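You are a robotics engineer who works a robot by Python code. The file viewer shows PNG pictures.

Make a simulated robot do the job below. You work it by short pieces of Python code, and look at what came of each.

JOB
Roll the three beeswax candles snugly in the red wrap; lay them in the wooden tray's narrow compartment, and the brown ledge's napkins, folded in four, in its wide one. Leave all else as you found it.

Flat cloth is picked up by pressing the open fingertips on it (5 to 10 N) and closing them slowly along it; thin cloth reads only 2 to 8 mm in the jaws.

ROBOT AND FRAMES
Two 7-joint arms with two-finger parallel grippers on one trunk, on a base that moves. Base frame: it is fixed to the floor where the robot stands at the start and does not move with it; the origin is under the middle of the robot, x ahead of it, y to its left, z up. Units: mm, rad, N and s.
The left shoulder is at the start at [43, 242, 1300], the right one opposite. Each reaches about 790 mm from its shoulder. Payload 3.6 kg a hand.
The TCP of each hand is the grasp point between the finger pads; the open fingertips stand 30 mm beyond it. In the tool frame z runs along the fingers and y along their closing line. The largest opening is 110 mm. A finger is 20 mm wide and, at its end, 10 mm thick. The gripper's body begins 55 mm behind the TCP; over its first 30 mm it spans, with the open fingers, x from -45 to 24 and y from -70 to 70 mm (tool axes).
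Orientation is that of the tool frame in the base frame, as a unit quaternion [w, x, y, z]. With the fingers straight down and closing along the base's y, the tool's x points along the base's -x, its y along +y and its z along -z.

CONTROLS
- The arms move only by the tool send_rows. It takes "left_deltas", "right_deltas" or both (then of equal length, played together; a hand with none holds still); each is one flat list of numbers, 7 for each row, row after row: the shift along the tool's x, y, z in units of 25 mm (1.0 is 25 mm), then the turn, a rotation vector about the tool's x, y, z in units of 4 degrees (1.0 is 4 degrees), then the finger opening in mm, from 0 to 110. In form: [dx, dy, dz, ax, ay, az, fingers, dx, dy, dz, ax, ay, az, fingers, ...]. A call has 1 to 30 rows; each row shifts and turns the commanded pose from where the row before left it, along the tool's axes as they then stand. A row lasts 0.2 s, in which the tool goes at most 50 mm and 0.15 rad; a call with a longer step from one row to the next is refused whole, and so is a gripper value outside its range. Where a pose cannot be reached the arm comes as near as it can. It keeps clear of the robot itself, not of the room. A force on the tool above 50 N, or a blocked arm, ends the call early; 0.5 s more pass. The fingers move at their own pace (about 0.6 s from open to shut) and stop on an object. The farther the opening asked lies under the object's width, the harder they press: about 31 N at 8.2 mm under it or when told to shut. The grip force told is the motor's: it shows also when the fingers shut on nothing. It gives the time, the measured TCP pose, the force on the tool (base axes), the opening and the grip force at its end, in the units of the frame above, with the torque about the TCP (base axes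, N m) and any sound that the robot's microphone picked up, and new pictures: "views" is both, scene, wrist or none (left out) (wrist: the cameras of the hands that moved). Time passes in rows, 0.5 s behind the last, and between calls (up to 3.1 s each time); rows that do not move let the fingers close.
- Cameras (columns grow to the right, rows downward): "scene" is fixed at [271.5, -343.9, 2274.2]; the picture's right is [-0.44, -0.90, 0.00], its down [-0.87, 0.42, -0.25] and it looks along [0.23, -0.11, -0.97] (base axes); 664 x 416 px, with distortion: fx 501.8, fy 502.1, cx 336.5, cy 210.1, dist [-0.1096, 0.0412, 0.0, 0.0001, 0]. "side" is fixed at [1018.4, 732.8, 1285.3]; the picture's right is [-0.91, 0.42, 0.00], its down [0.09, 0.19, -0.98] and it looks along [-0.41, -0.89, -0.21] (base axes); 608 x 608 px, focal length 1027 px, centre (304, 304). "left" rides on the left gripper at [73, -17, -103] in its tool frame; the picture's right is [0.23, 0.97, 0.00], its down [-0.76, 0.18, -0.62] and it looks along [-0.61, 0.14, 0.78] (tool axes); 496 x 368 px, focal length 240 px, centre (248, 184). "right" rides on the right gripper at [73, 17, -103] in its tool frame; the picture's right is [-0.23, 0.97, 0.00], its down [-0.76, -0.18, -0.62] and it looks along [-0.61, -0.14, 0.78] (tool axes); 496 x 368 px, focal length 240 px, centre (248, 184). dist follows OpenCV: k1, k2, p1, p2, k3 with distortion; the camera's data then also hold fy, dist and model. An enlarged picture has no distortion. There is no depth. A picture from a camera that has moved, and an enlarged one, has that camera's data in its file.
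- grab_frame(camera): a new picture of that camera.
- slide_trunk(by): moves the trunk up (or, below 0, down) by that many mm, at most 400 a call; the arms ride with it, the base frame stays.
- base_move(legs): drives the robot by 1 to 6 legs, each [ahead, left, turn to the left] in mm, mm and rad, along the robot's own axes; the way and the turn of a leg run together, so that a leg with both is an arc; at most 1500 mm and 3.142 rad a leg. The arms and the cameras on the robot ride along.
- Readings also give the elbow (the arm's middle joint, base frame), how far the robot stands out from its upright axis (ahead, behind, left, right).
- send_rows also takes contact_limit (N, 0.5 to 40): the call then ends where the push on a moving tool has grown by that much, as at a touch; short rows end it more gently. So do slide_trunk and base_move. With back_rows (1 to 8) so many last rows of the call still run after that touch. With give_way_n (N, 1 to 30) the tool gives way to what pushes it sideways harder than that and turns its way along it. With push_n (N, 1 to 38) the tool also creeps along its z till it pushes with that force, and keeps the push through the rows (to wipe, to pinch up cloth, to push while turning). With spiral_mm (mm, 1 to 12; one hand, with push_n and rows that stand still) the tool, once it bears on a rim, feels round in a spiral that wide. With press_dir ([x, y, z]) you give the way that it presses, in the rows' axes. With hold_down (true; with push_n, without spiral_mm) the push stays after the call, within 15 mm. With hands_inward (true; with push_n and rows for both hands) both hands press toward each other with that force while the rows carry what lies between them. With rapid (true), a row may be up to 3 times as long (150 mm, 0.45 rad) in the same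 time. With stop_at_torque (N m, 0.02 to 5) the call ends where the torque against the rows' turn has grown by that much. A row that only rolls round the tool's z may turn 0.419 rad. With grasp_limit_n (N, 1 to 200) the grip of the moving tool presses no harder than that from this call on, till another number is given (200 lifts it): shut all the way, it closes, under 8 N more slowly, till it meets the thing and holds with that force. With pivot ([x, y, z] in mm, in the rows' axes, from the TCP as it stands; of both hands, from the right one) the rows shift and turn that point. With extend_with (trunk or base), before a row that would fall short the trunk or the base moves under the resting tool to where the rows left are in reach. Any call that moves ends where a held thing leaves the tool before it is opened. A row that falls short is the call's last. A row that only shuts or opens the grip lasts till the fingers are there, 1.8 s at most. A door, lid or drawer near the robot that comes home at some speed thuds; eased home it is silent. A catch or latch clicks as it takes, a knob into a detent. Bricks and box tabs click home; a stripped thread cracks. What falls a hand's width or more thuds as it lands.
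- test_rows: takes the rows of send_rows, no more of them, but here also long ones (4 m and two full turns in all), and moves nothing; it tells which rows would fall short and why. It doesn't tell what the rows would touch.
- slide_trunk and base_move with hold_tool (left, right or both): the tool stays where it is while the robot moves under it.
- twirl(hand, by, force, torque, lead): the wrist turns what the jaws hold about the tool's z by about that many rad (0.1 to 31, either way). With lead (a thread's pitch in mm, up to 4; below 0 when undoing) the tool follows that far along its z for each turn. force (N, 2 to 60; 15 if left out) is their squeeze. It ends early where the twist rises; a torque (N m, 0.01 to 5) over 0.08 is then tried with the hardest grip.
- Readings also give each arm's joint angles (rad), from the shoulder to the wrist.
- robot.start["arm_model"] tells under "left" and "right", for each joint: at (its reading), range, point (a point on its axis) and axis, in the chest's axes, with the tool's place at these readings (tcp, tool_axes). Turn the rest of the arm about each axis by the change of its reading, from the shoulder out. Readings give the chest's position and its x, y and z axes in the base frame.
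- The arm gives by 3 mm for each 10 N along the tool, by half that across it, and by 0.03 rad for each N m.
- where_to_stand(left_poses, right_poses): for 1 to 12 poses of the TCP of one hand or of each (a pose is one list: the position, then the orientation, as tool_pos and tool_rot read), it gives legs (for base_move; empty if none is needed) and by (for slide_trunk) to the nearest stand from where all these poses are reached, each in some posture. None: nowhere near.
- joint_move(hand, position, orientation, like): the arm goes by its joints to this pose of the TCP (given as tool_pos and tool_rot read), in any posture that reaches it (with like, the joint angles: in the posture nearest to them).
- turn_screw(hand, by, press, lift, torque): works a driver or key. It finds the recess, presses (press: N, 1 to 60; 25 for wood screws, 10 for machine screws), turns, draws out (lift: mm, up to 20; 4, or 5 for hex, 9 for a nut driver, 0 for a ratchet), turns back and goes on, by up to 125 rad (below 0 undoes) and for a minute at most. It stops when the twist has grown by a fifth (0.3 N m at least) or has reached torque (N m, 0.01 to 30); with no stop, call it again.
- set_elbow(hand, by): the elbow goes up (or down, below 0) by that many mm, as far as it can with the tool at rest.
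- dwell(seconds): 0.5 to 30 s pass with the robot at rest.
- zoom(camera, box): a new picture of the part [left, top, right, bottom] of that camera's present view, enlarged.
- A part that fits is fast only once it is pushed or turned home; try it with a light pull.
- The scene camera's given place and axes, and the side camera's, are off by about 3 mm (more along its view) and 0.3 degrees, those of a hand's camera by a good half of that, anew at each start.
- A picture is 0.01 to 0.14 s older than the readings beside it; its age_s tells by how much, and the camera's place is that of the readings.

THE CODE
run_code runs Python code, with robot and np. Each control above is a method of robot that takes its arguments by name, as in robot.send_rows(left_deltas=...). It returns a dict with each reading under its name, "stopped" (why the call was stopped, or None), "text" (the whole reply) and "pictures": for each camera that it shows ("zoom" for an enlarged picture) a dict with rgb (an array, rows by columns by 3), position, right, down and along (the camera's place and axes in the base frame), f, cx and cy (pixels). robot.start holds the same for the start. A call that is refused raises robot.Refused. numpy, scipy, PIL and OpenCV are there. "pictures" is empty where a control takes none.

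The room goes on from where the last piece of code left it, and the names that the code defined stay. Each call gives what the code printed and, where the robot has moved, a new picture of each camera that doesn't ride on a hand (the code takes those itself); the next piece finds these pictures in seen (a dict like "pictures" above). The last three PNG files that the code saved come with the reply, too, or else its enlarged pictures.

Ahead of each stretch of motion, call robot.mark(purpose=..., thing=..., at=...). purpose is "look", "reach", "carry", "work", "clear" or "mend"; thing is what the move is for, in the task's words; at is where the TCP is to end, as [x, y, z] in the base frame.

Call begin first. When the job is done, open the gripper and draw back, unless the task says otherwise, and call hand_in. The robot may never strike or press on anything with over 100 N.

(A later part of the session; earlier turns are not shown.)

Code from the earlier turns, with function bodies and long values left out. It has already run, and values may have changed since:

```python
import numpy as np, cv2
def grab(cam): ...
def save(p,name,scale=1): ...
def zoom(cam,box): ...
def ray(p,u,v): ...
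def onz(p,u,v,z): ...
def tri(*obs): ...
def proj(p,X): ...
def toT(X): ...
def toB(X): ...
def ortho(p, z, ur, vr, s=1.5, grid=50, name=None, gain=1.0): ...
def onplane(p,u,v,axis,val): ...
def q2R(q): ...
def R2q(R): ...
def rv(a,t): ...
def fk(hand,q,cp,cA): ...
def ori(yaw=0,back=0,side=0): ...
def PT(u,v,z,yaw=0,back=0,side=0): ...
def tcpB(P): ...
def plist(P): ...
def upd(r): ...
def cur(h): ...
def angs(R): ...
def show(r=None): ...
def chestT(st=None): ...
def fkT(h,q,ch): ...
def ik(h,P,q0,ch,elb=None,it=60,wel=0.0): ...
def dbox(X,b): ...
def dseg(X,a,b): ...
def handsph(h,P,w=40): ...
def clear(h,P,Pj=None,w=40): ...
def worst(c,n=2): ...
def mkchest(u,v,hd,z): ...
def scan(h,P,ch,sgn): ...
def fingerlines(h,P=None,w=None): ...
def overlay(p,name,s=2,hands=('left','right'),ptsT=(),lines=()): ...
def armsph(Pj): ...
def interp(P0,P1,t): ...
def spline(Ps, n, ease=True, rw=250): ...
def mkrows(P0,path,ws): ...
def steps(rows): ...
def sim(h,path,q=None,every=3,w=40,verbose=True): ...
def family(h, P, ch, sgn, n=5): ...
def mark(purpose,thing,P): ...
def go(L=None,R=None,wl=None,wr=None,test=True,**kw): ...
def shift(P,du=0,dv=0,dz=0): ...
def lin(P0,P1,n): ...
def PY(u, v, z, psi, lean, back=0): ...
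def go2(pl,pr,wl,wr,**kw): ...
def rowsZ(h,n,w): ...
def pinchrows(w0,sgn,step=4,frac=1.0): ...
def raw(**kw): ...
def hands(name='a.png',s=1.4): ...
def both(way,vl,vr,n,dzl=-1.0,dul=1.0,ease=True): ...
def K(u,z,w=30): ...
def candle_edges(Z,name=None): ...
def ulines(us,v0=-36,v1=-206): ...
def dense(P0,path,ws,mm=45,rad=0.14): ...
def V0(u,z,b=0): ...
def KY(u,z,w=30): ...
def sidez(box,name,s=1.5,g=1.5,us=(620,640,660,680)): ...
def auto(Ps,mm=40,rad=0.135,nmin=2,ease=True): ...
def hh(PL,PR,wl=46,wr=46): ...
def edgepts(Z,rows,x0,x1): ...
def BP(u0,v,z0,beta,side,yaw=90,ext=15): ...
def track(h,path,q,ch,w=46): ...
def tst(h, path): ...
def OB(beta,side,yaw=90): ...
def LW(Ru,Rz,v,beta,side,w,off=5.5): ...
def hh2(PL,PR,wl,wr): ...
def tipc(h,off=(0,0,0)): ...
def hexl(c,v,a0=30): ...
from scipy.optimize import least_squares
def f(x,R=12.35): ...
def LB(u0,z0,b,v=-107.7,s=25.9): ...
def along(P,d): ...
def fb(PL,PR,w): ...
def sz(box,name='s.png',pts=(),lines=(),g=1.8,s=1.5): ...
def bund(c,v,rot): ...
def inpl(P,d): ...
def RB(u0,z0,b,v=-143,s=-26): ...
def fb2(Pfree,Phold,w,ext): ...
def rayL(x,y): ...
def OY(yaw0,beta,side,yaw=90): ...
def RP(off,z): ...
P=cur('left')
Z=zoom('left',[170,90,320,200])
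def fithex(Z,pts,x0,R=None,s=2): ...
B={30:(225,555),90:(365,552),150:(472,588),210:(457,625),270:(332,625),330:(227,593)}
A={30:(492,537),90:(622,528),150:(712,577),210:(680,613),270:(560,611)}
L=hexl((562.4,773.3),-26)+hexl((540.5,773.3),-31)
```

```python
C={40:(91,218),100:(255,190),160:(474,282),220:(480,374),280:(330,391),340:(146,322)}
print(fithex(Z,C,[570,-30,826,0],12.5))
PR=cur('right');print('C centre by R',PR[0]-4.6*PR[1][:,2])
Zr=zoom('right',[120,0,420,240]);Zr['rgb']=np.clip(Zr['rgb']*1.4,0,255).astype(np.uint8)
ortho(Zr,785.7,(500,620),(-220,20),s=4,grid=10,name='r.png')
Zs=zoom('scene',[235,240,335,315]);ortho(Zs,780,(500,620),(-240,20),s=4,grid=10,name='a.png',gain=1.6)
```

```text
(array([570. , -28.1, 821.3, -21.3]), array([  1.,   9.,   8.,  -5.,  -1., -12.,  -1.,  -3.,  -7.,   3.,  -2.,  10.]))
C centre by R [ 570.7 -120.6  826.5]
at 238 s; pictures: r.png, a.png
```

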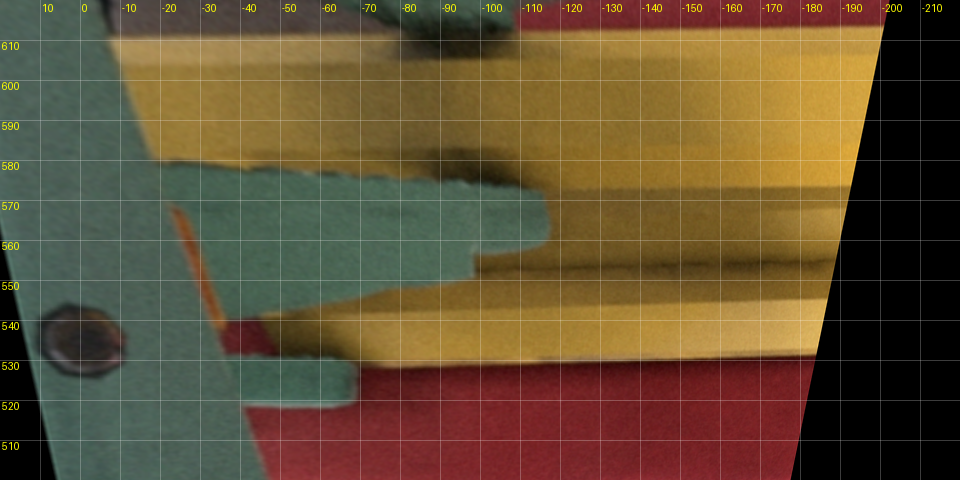

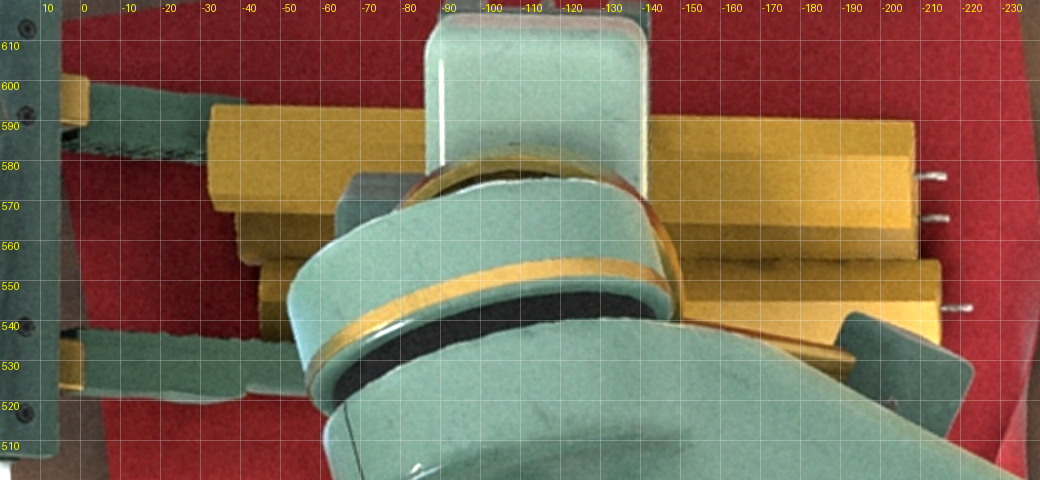

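```python
P=cur('left')
r=go(L=[shift(P,0,0,1),shift(P,0,0,2.3)],wl=0,grasp_limit_n=25)
Ro=OY(1.2,24,0)
def CP(z): return (np.array([554.3,-122.6,z])+4.6*Ro[:,2],Ro)
pr=spline([cur('right'),CP(806),CP(796.5)],6)
mark('mend','beeswax candle',pr[-1])
r=go(R=pr,wr=0)
hands('h.png')
```

```text
stopped: None t 240.5
l tip [550.6 -51.6 772.6] yaw/back/side [90.   0.1 55. ] w 44.0 gf 23.2 F [ 0.1 -0.2  0.9] elb [483. 398. 984.] q [0.86, 0.52, -1.59, 1.81, -2.17, 0.49, -0.56]
r tip [ 572.5 -120.8  822.1] yaw/back/side [90.3 19.7  0.1] w 25.2 gf 30.7 F [ 0.1  0.1 -0.5] elb [ 372. -363.  932.] q [0.35, 0.56, -0.87, 2.37, 1.1, -2.33, 0.32]
["left joints allow a turn about the tool's z of: [3.491, -4.712]"]
left err [ 0.2  0.1 -2.1] [('table', (36, 'h5')), ('bin', (113, 'h7')), ('ledge', (140, 'h0'))]
stopped: None t 242.1
l tip [550.1 -51.5 772.4] yaw/back/side [90.   0.1 55. ] w 44.0 gf 23.2 F [ 0.6 -0.6  1.4] elb [481. 397. 983.] q [0.85, 0.52, -1.59, 1.81, -2.18, 0.48, -0.56]
r tip [ 556.7 -123.   791.2] yaw/back/side [91.  24.2 -0.4] w 25.2 gf 31.3 F [-0.1  0.3 -0.5] elb [ 348. -384.  939.] q [0.28, 0.64, -0.98, 2.36, 0.78, -2.05, 0.22]
["right joints allow a turn about the tool's z of: [2.443, -4.189]"]
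right err [ 0.5 -0.4 -1.1] [('table', (91, 'h28')), ('ledge', (159, 'h10')), ('tray', (159, 'h3'))]
at 242 s; pictures: scene, side, h.png
```

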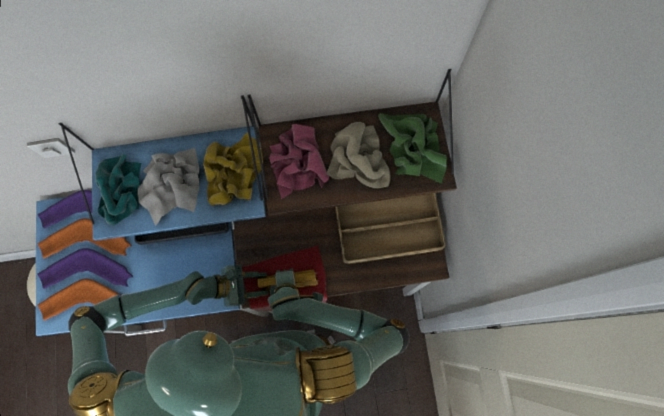

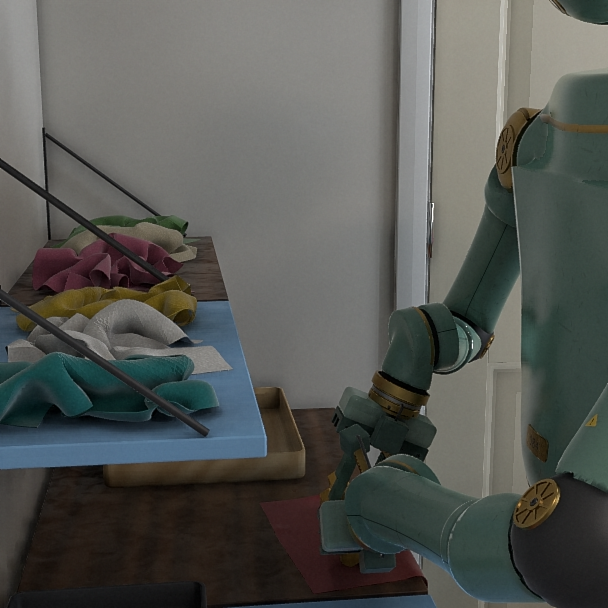

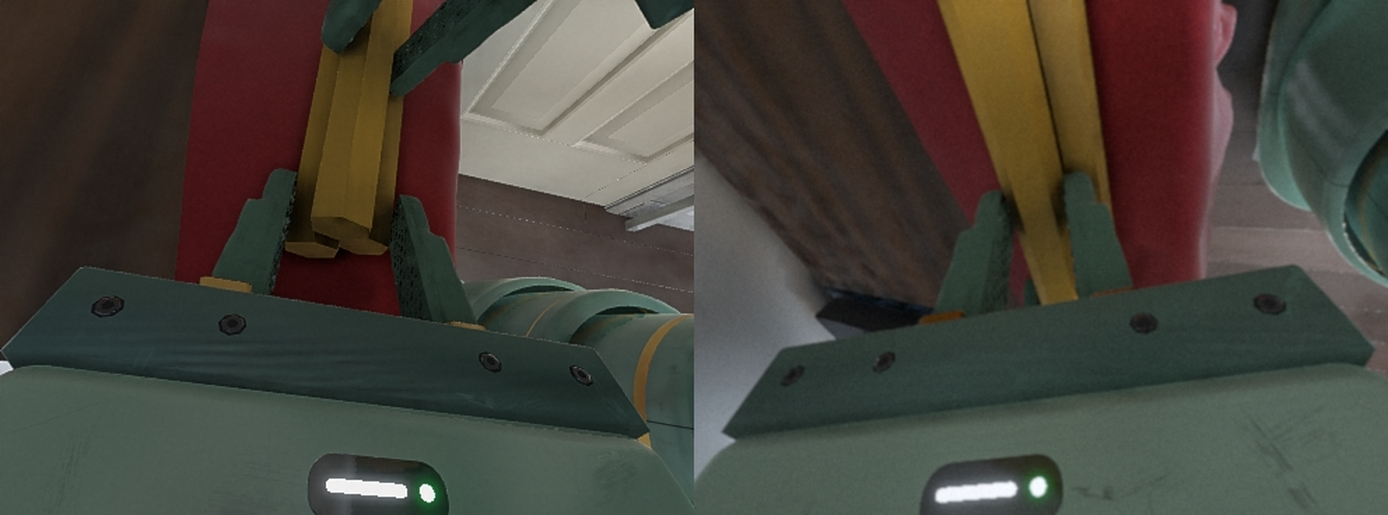

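```python
PR=cur('right')
G=PT(622,-106,790,8.5,3)
pr=[PR,PR]+auto([PR,(PR[0]+[-3,0,24],OY(0,18,0)),PT(590,-114,828,50,8),PT(617,-107,810,12,4),G],mm=25,rad=.14)
sim('right',pr,every=4,w=32);print([hh2(cur('left'),b,44,32)[0] for b in pr])
mark('mend','red wrap',PT(622,-106,761,8.5,3))
r=go(R=pr,wr=[29,33]+[33]*3+[32]*(len(pr)-5))
hands('h.png')
ortho(grab('right'),761,(480,680),(-260,40),s=3,grid=20,name='r.png',gain=1.6)
```

```text
0 [ 557. -123.  791.] e0 elb [ 349. -384.  939.] [0.28, 0.64, -0.98, 2.36, 0.78, -2.05, 0.22] [('table', (93, 'h25')), ('ledge', (159, 'h10'))]
4 [ 556. -122.  820.] e0 elb [ 358. -352.  923.] [0.29, 0.52, -0.81, 2.38, 1.2, -2.45, 0.48] [('ledge', (128, 'h8')), ('table', (129, 'h28'))]
8 [ 584. -115.  828.] e0 elb [ 383. -312.  914.] [0.36, 0.37, -0.67, 2.24, 1.56, -2.76, 1.08] [('ledge', (90, 'h0')), ('rod', (130, 'h0'))]
12 [ 606. -110.  822.] e0 elb [ 410. -306.  921.] [0.45, 0.35, -0.68, 2.11, 1.64, -2.74, 1.58] [('ledge', (53, 'h0')), ('rod', (94, 'h0'))]
16 [ 622. -106.  790.] e0 elb [ 401. -279.  911.] [0.41, 0.26, -0.6, 1.96, 1.43, -2.6, 1.63] [('ledge', (30, 'h0')), ('rod', (73, 'h0'))]
right min [('ledge', (30, 'h0', 16)), ('rod', (73, 'h0', 16)), ('table', (93, 'h25', 0)), ('tray', (149, 'a11', 16))]
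[49, 49, 53, 57, 58, 58, 60, 57, 53, 48, 39, 35, 34, 36, 38, 36, 34]
stopped: None t 247.2
l tip [550.1 -51.4 772.5] yaw/back/side [90.   0.1 55. ] w 44.0 gf 23.7 F [ 0.2 -0.8  2. ] elb [481. 397. 983.] q [0.85, 0.52, -1.59, 1.81, -2.18, 0.49, -0.55]
r tip [ 621.4 -105.4  791.1] yaw/back/side [ 8.7  3.2 -0. ] w 33.2 gf 0.1 F [0.  0.3 0.2] elb [ 436. -328.  942.] q [0.57, 0.43, -0.84, 1.96, 1.48, -2.37, 1.7]
["right joints allow a turn about the tool's z of: [1.571, -4.712]"]
right err [-0.6  0.6  1.1] [('ledge', (31, 'h0')), ('rod', (74, 'h0')), ('table', (110, 'h28'))]
at 248 s; pictures: scene, side, h.png, r.png
```

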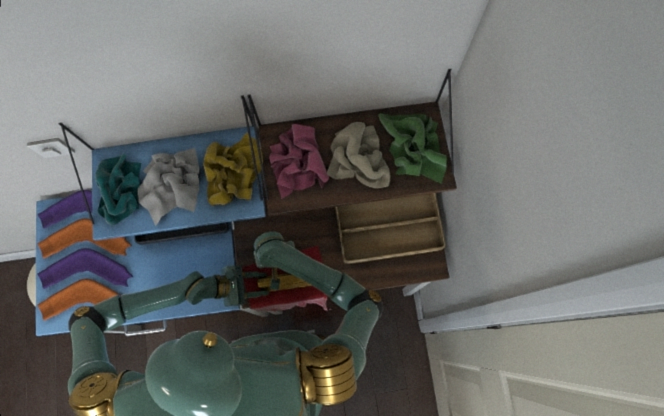

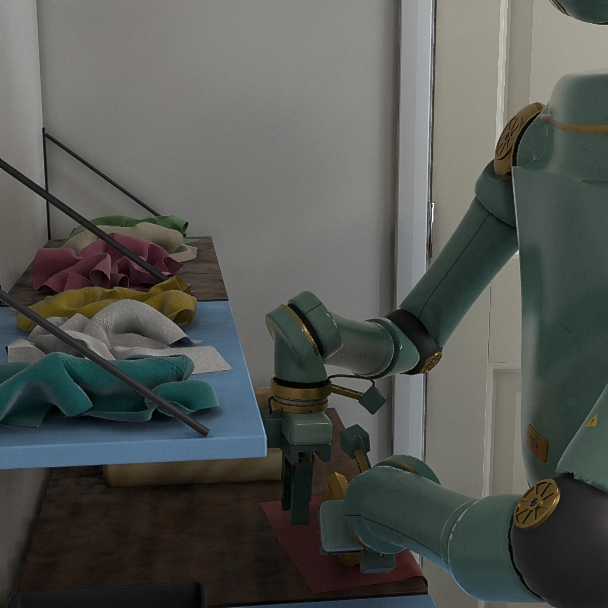

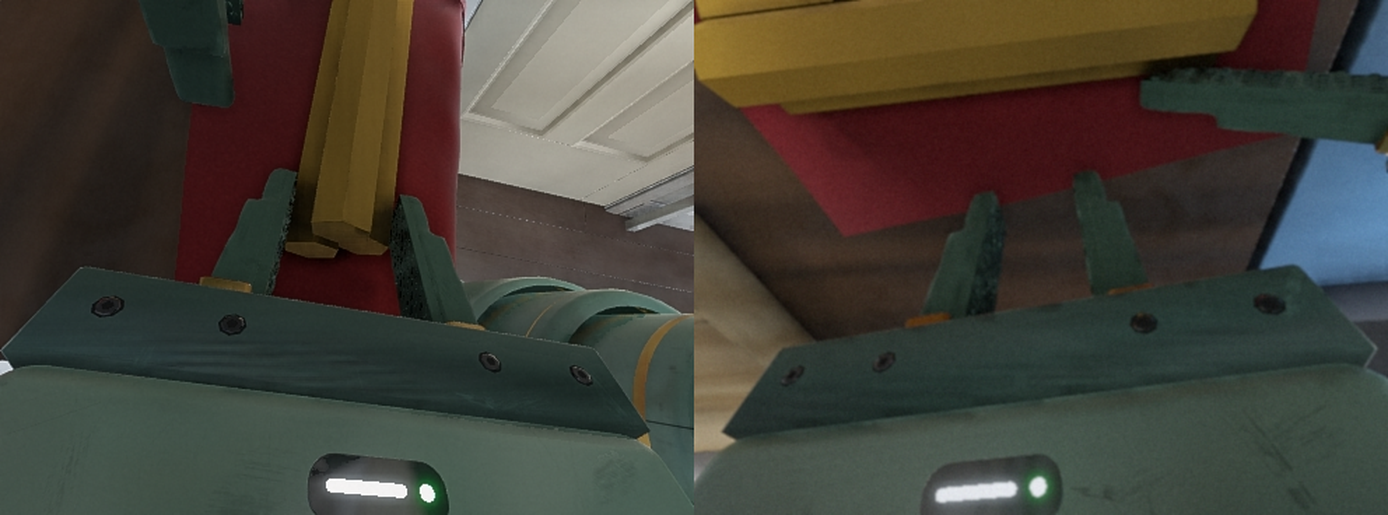

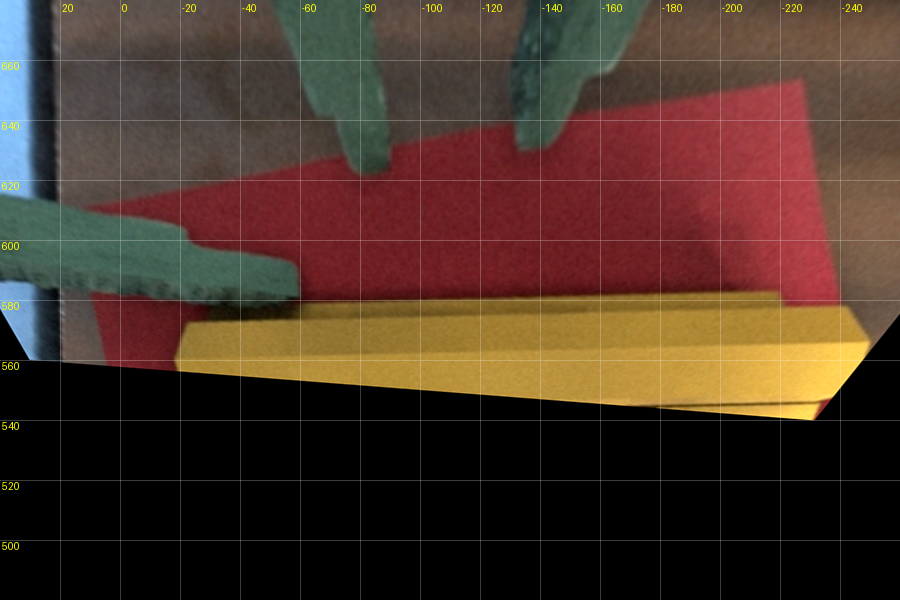

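```python
G=PT(623,-107,763,10,3)
PL=cur('left');p=lin(cur('right'),G,3)
r=go(L=[shift(PL,0,0,.5),shift(PL,0,0,1.2),shift(PL,0,0,1.2)],R=p,wl=0,wr=32)
r=raw(right_deltas=pinchrows(32,0),push_n=7.5)
PL=cur('left');PR=cur('right')
n=14
pr=spline([PR,PT(640,-110,768,8,10),PT(700,-119,768,2,27),PT(784,-122,768,0,36)],n)
du=np.array([P[0][0] for P in pr])-PR[0][0]
pl=[shift(PL,np.interp(d,[0,10,161],[0,0,118]),0,0) for d in du]
sim('left',pl,every=6,w=44);sim('right',pr,every=4,w=10);print([hh2(a,b,44,3)[0] for a,b in zip(pl,pr)])
print(robot.test_rows(left_deltas=mkrows(PL,pl,0),right_deltas=mkrows(PR,pr,0))['text'])
hands('h.png')
```

```text
stopped: None t 251.9
l tip [549.4 -51.6 773.7] yaw/back/side [89.9  0.  54.8] w 44.0 gf 23.5 F [ 0.1 -0.3 -2. ] elb [481. 397. 983.] q [0.85, 0.52, -1.58, 1.82, -2.2, 0.5, -0.54]
r tip [ 623.8 -106.6  762.8] yaw/back/side [ 9.9  3.1 -0. ] w 33.2 gf 0.1 F [0.1 0.3 0.6] elb [ 426. -323.  935.] q [0.53, 0.42, -0.83, 1.89, 1.35, -2.24, 1.54]
["left joints allow a turn about the tool's z of: [3.491, -4.712]", "right joints allow a turn about the tool's z of: [1.92, -4.538]"]
left err [-0.7 -0.3  0. ] [('table', (37, 'h5')), ('bin', (114, 'h7')), ('ledge', (139, 'h0'))]
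right err [ 0.8  0.4 -0.2] [('ledge', (40, 'h0')), ('table', (81, 'h28')), ('rod', (82, 'h0'))]
stopped: None t 259.4
l tip [549.6 -51.6 773.7] yaw/back/side [90.   0.1 54.7] w 44.0 gf 23.5 F [ 0.  -0.4 -1.9] elb [481. 397. 983.] q [0.85, 0.52, -1.58, 1.82, -2.19, 0.5, -0.55]
r tip [ 623.7 -106.7  760.3] yaw/back/side [9.8 3.  0.1] w 1.5 gf 31.7 F [-0.8 -0.5  7.8] elb [ 426. -323.  935.] q [0.53, 0.42, -0.83, 1.88, 1.34, -2.23, 1.53]
[]
0 [550. -52. 774.] e0 elb [481. 397. 983.] [0.85, 0.52, -1.58, 1.82, -2.2, 0.5, -0.54] [('table', (37, 'h5')), ('bin', (114, 'h7'))]
6 [593. -52. 774.] e0 elb [505. 386. 999.] [0.95, 0.48, -1.61, 1.69, -1.89, 0.46, -0.75] [('table', (37, 'h5')), ('bin', (72, 'h7'))]
12 [660. -52. 774.] e0 elb [ 522.  361. 1004.] [0.99, 0.4, -1.53, 1.43, -1.54, 0.58, -1.17] [('bin', (13, 'h7')), ('table', (37, 'h5'))]
13 [667. -52. 774.] e0 elb [ 523.  357. 1004.] [1.0, 0.38, -1.52, 1.4, -1.52, 0.6, -1.21] [('bin', (10, 'h7')), ('table', (37, 'h5'))]
left min [('bin', (10, 'h7', 13)), ('table', (37, 'h5', 0)), ('ledge', (74, 'a14', 13)), ('rod', (133, 'a12', 13))]
0 [ 627. -108.  763.] e0 elb [ 424. -325.  934.] [0.52, 0.42, -0.83, 1.9, 1.3, -2.21, 1.53] [('ledge', (42, 'h0')), ('table', (82, 'h28'))]
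4 [ 661. -114.  768.] e0 elb [ 414. -334.  934.] [0.49, 0.45, -0.83, 1.94, 1.01, -2.0, 1.45] [('ledge', (54, 'h0')), ('table', (83, 'h28'))]
8 [ 720. -120.  768.] e0 elb [ 420. -336.  937.] [0.51, 0.46, -0.86, 1.85, 0.71, -1.69, 1.39] [('ledge', (53, 'h0')), ('table', (76, 'h28'))]
12 [ 775. -122.  768.] e0 elb [ 442. -326.  945.] [0.6, 0.43, -0.87, 1.68, 0.59, -1.49, 1.32] [('ledge', (40, 'h0')), ('table', (62, 'h3'))]
13 [ 784. -122.  768.] e0 elb [ 446. -323.  946.] [0.61, 0.42, -0.88, 1.65, 0.57, -1.46, 1.31] [('ledge', (39, 'h0')), ('table', (60, 'h3'))]
right min [('ledge', (39, 'h0', 13)), ('table', (60, 'h3', 13)), ('rod', (72, 'h0', 13)), ('bin', (107, 'h25', 13))]
[44, 46, 46, 47, 46, 44, 42, 40, 40, 39, 39, 38, 38, 38]
every row is in reach
at 260 s; pictures: scene, side, h.png
```

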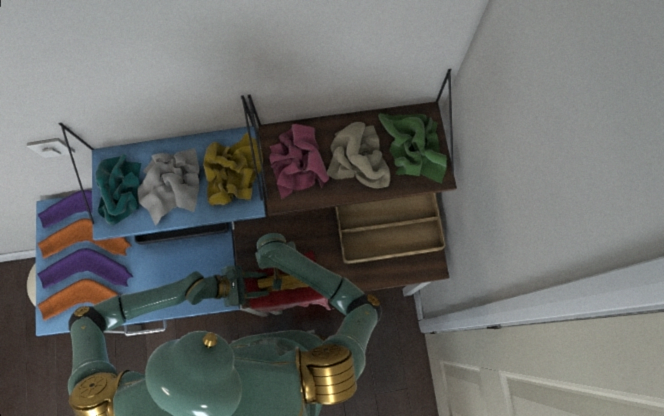

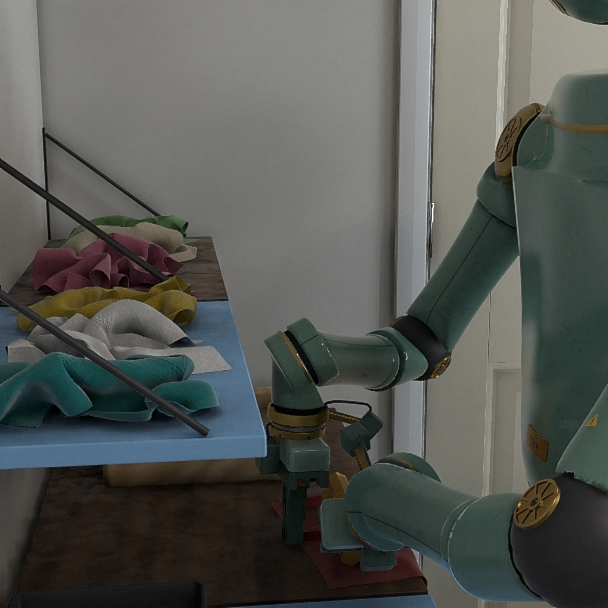

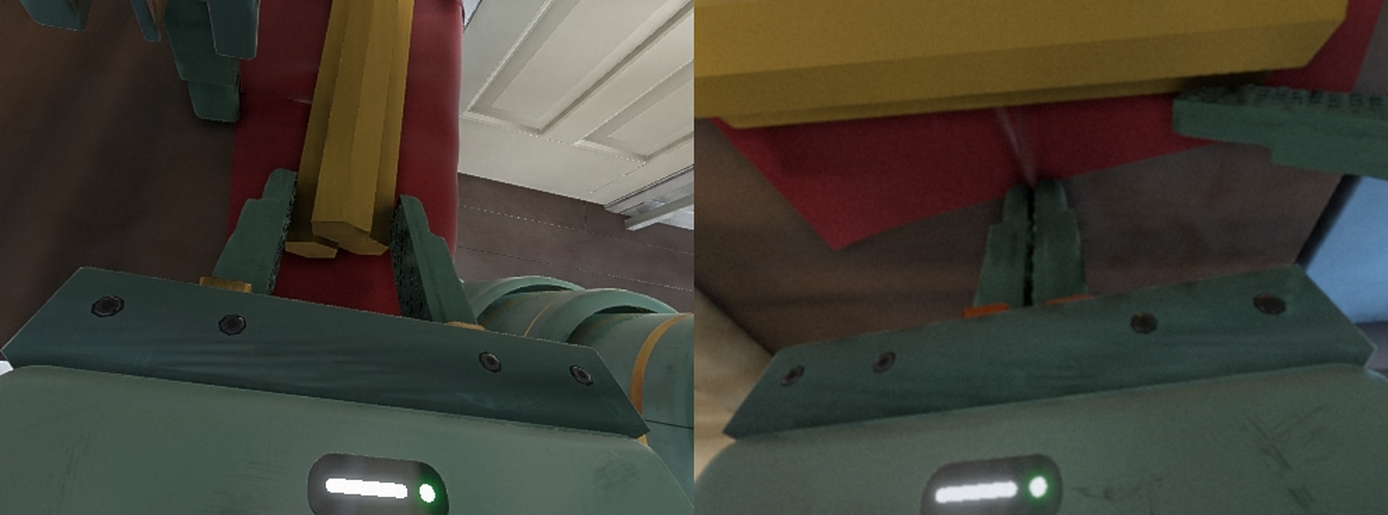

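```python
Z=zoom('right',[190,80,290,170]);Z['rgb']=np.clip(Z['rgb']*2.0,0,255).astype(np.uint8);save(Z,'r.png',1.5)
Z=zoom('left',[110,20,230,120]);Z['rgb']=np.clip(Z['rgb']*2.0,0,255).astype(np.uint8);save(Z,'l.png',1.5)
ortho(grab('right'),761,(520,680),(-260,40),s=3,grid=20,name='a.png',gain=1.6)
```

```text
at 263 s; pictures: r.png, l.png, a.png
```

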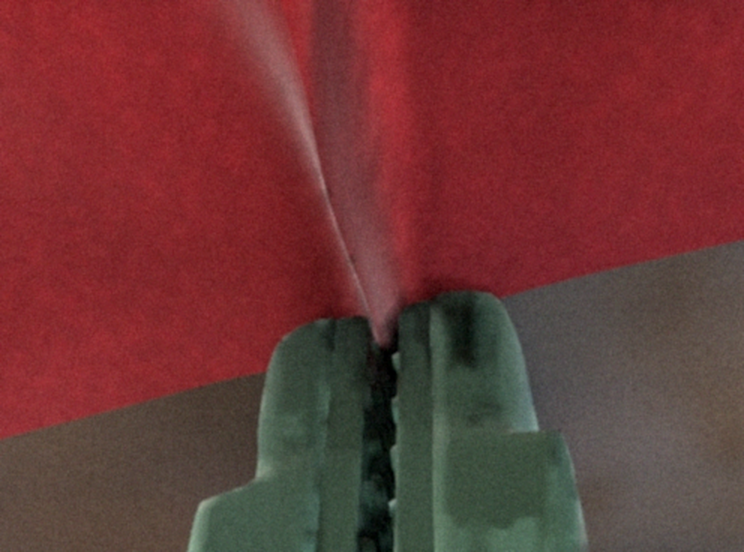

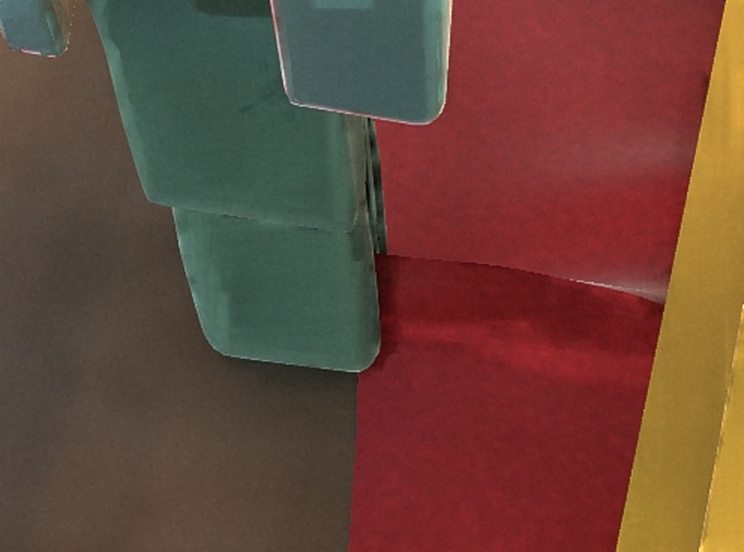

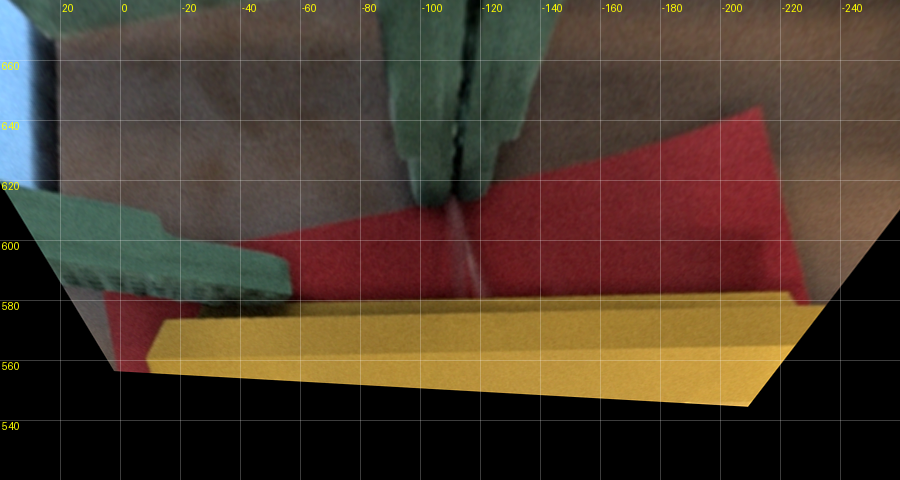

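```python
PL=cur('left');PR=cur('right')
n=16
pr=spline([PR,PT(642,-111,768,8,11),PT(705,-121,769,2,28),PT(800,-123,770,0,39)],n)
du=np.array([P[0][0] for P in pr])-PR[0][0]
pl=[shift(PL,np.interp(d,[0,14,176],[0,0,117]),0,-0.6) for d in du]
sim('right',pr,every=40,w=10)
mark('mend','red wrap',pr[-1])
r=go(L=pl[:8],R=pr[:8],wl=0,wr=0)
hands('h.png')
```

```text
0 [ 627. -108.  762.] e0 elb [ 424. -325.  934.] [0.52, 0.42, -0.83, 1.9, 1.3, -2.21, 1.53] [('ledge', (43, 'h0')), ('table', (81, 'h28'))]
15 [ 800. -123.  770.] e0 elb [ 451. -321.  948.] [0.63, 0.41, -0.89, 1.61, 0.51, -1.39, 1.3] [('ledge', (42, 'h0')), ('table', (54, 'h3'))]
right min [('ledge', (42, 'h0', 13)), ('table', (54, 'h3', 15)), ('rod', (72, 'h0', 15)), ('bin', (107, 'h25', 15))]
stopped: None t 265.8
l tip [592.7 -52.2 773.2] yaw/back/side [90.1  0.1 54.8] w 44.0 gf 23.5 F [ 0.1 -0.5 -1.8] elb [504. 385. 998.] q [0.94, 0.48, -1.61, 1.68, -1.89, 0.47, -0.76]
r tip [ 695.7 -120.5  766.7] yaw/back/side [ 3.1 26.  -0.5] w 1.5 gf 31.0 F [0.1 0.3 1.7] elb [ 411. -340.  935.] q [0.48, 0.48, -0.84, 1.91, 0.78, -1.77, 1.4]
["left joints allow a turn about the tool's z of: [3.665, -4.712]", "right joints allow a turn about the tool's z of: [2.094, -5.411]"]
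left err [ 0.7 -0.6  0.1] [('table', (37, 'h5')), ('bin', (72, 'h7')), ('ledge', (111, 'h0'))]
right err [-0.6 -0.1 -2.2] [('ledge', (60, 'h0')), ('table', (77, 'h28')), ('rod', (102, 'h0'))]
at 266 s; pictures: scene, side, h.png
```

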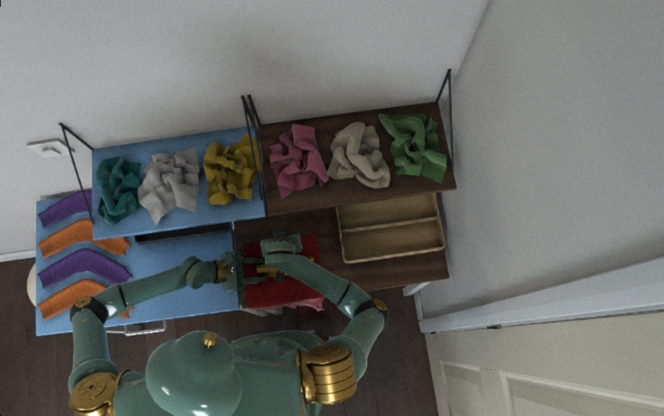

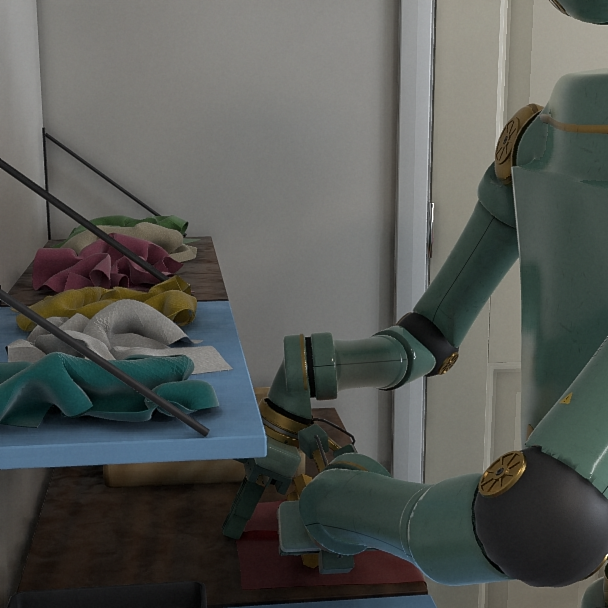

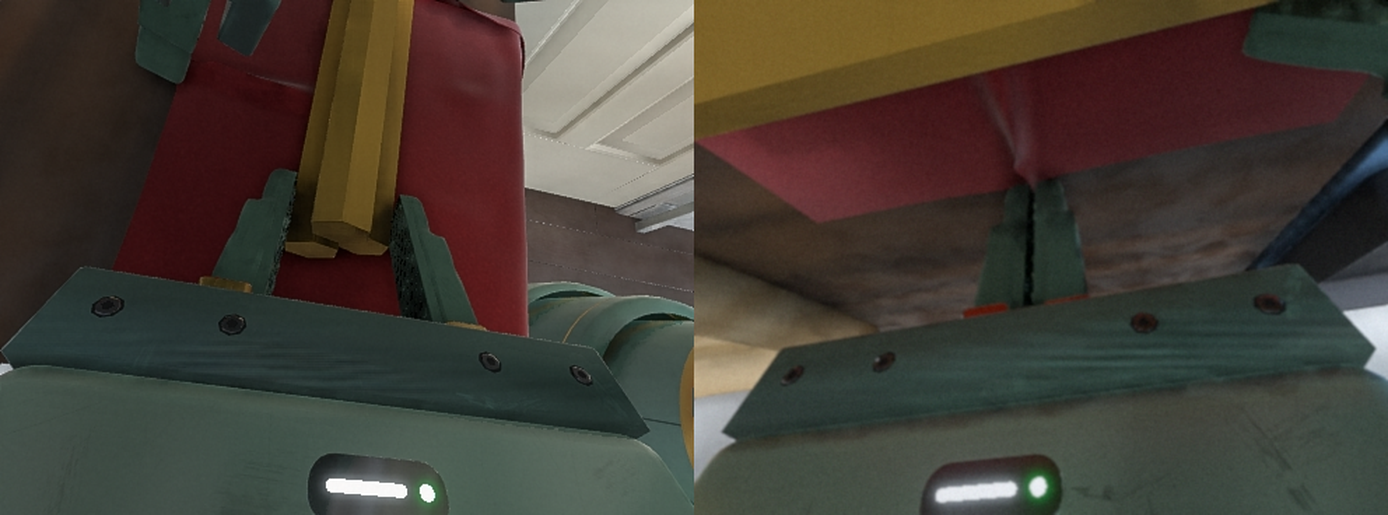

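```python
r=go(L=pl[8:],R=[shift(P,0,0,1.5) for P in pr[8:]],wl=0,wr=0)
hands('h.png')
Z=zoom('scene',[225,195,365,315])
ortho(Z,756,(440,760),(-300,40),s=2.6,grid=20,name='a.png',gain=1.9)
Zs=sz([130,420,440,608],name='s.png',s=1.6)
```

```text
stopped: None t 270.1
l tip [666.  -51.9 772.7] yaw/back/side [90.1  0.1 54.8] w 44.0 gf 23.6 F [-0.1 -0.3 -1.8] elb [ 523.  357. 1004.] q [0.99, 0.38, -1.52, 1.4, -1.52, 0.6, -1.21]
r tip [ 800.  -122.6  771. ] yaw/back/side [ 0.4 38.9 -0.2] w 1.5 gf 31.0 F [-0.3  0.5  0.9] elb [ 449. -319.  946.] q [0.62, 0.41, -0.87, 1.62, 0.51, -1.39, 1.28]
["left joints allow a turn about the tool's z of: [1.745, -5.934]", "right joints allow a turn about the tool's z of: [2.094, -5.411]"]
left err [-0.6 -0.3 -0.4] [('bin', (10, 'h7')), ('table', (36, 'h5')), ('ledge', (75, 'a14'))]
right err [ 0.   0.4 -0.5] [('ledge', (40, 'h0')), ('table', (55, 'h3')), ('rod', (71, 'h0'))]
at 272 s; pictures: scene, side, h.png, a.png, s.png
```

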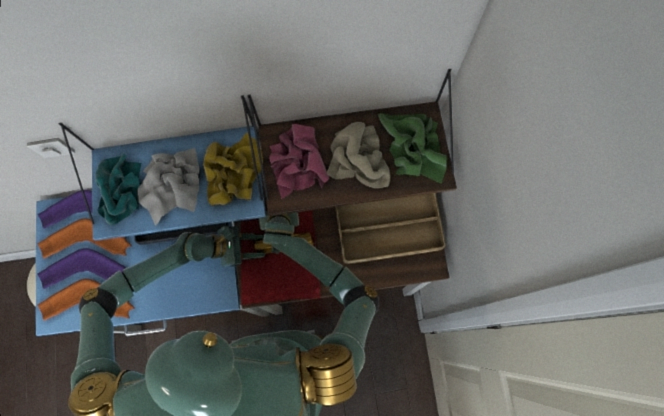

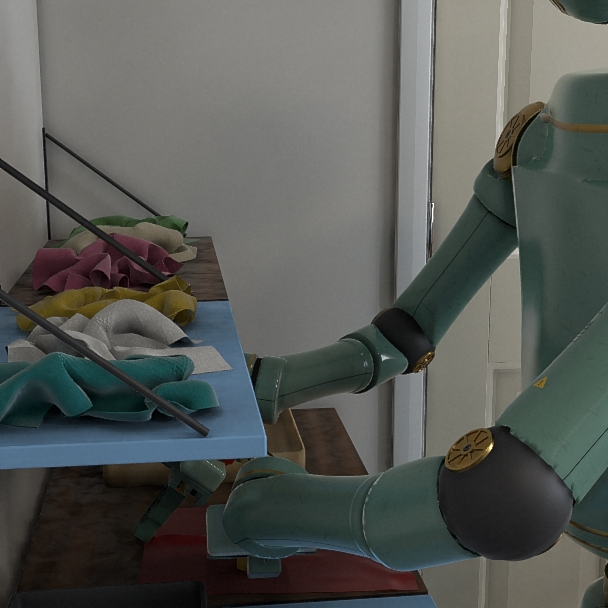

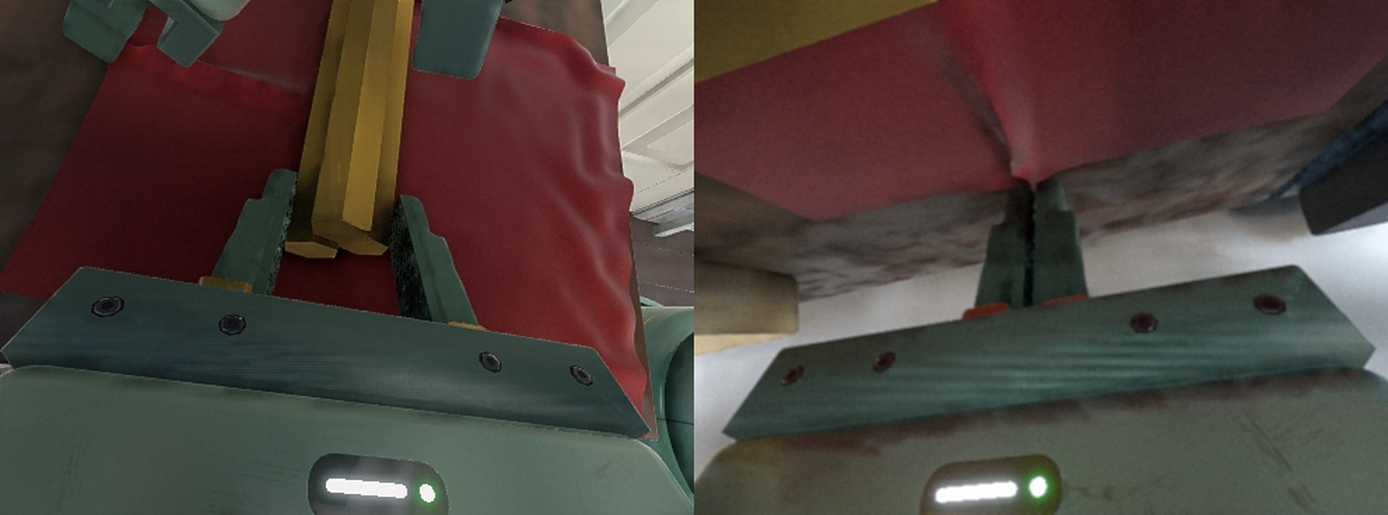

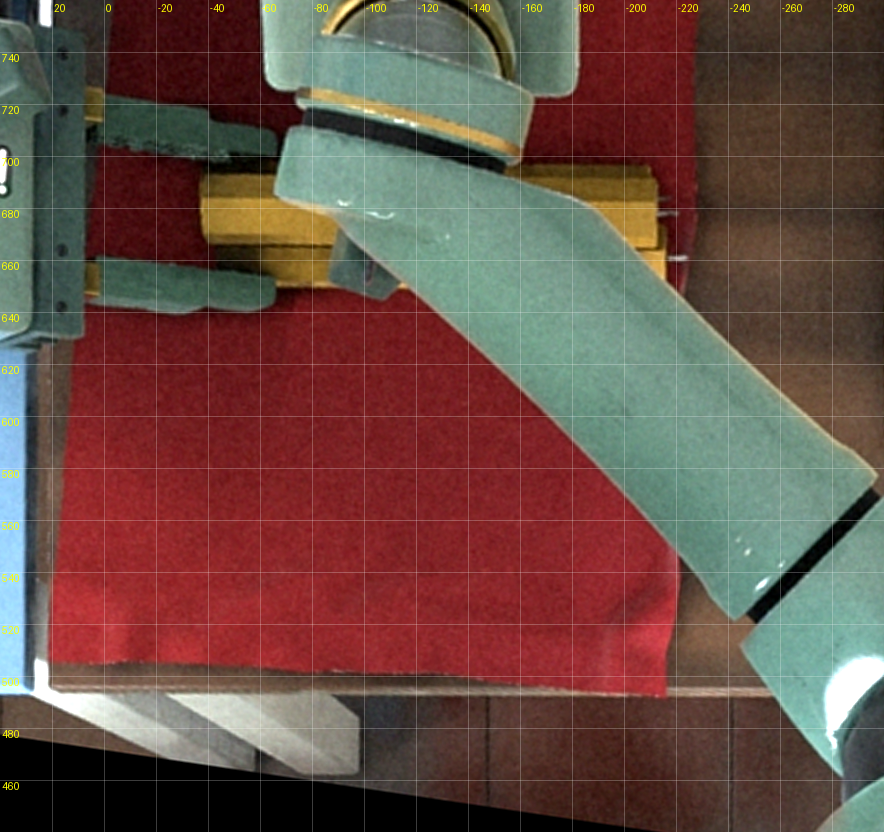

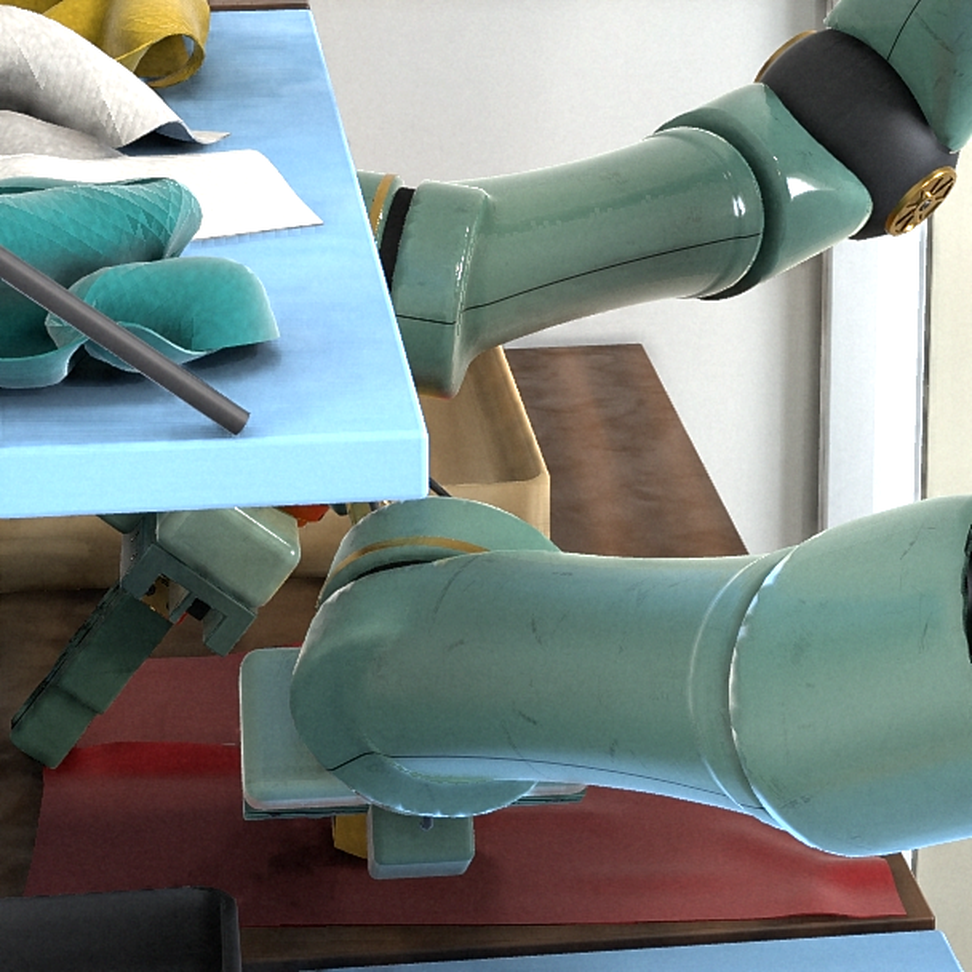

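```python
PL=cur('left');PR=cur('right')
way=[PT(792,-122,798,0,41),PT(765,-121,835,0,44),PT(722,-119,862,0,46),PT(672,-118,866,0,46),PT(630,-118,845,0,46),PT(604,-118,812,0,45),PT(601,-118,792,0,44)]
pr=spline([PR]+way,20)
LE=shift(PL,-13,17.5,0.2)
pl=[PL]+spline([PL,shift(PL,-9,5,.2),LE],5);pl+=[LE]*(len(pr)-len(pl))
sim('left',pl[:7],every=40,w=44);sim('right',pr,every=5,w=10);print([hh2(a,b,44,3)[0] for a,b in zip(pl,pr)])
mark('work','roll the candles in the red wrap',pr[-1])
r=go(L=pl,R=pr,wl=0,wr=0)
hands('h.png')
Z=zoom('scene',[225,195,365,315])
ortho(Z,780,(440,760),(-300,40),s=2.6,grid=20,name='a.png',gain=1.9)
```

```text
0 [666. -52. 773.] e0 elb [ 522.  357. 1004.] [0.99, 0.38, -1.52, 1.4, -1.51, 0.6, -1.21] [('bin', (10, 'h7')), ('table', (36, 'h5'))]
6 [653. -34. 773.] e0 elb [ 515.  377. 1005.] [0.98, 0.45, -1.53, 1.48, -1.53, 0.58, -1.19] [('bin', (15, 'h7')), ('table', (36, 'h5'))]
left min [('bin', (10, 'h7', 0)), ('table', (36, 'h5', 0)), ('ledge', (75, 'a14', 0)), ('rod', (135, 'a12', 0))]
0 [ 798. -122.  779.] e0 elb [ 447. -321.  946.] [0.61, 0.41, -0.86, 1.65, 0.51, -1.41, 1.29] [('ledge', (35, 'h0')), ('table', (62, 'h3'))]
5 [ 766. -121.  834.] e0 elb [ 427. -336.  942.] [0.54, 0.46, -0.82, 1.92, 0.51, -1.61, 1.38] [('ledge', (33, 'h0')), ('rod', (76, 'h0'))]
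10 [ 686. -118.  866.] e0 elb [ 379. -349.  928.] [0.36, 0.51, -0.81, 2.25, 0.46, -1.83, 1.51] [('ledge', (74, 'h5')), ('rod', (113, 'h5'))]
15 [ 615. -118.  831.] e0 elb [ 325. -369.  927.] [0.18, 0.58, -0.93, 2.35, 0.25, -1.78, 1.6] [('table', (103, 'h3')), ('ledge', (149, 'h5'))]
19 [ 601. -118.  792.] e0 elb [ 316. -375.  930.] [0.15, 0.61, -0.99, 2.26, 0.16, -1.67, 1.64] [('table', (76, 'h3')), ('tray', (138, 'h9'))]
right min [('ledge', (24, 'h0', 3)), ('table', (62, 'h3', 0)), ('rod', (63, 'h0', 2)), ('bin', (110, 'h25', 0))]
[47, 53, 59, 58, 59, 61, 61, 60, 61, 64, 70, 79, 88, 87, 80, 75, 71, 68, 65, 63]
stopped: None t 276.5
l tip [652.6 -34.4 772.9] yaw/back/side [89.9 -0.2 54.6] w 44.0 gf 23.4 F [-0.9 -0.2 -1.4] elb [ 515.  377. 1006.] q [0.98, 0.45, -1.53, 1.48, -1.53, 0.58, -1.19]
r tip [ 601.6 -117.3  791.3] yaw/back/side [-0.5 44.2  0.3] w 1.5 gf 31.0 F [0.7 0.3 0.5] elb [ 317. -374.  929.] q [0.16, 0.61, -0.99, 2.26, 0.15, -1.68, 1.65]
["left joints allow a turn about the tool's z of: [1.745, -6.109]", "right joints allow a turn about the tool's z of: [2.269, -6.109]"]
left err [-0.4  0.1  0. ] [('bin', (15, 'h7')), ('table', (37, 'h5')), ('ledge', (80, 'a14'))]
right err [ 0.6  0.7 -0.7] [('table', (75, 'h3')), ('tray', (139, 'h9')), ('ledge', (183, 'h5'))]
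at 278 s; pictures: scene, side, h.png, a.png
```

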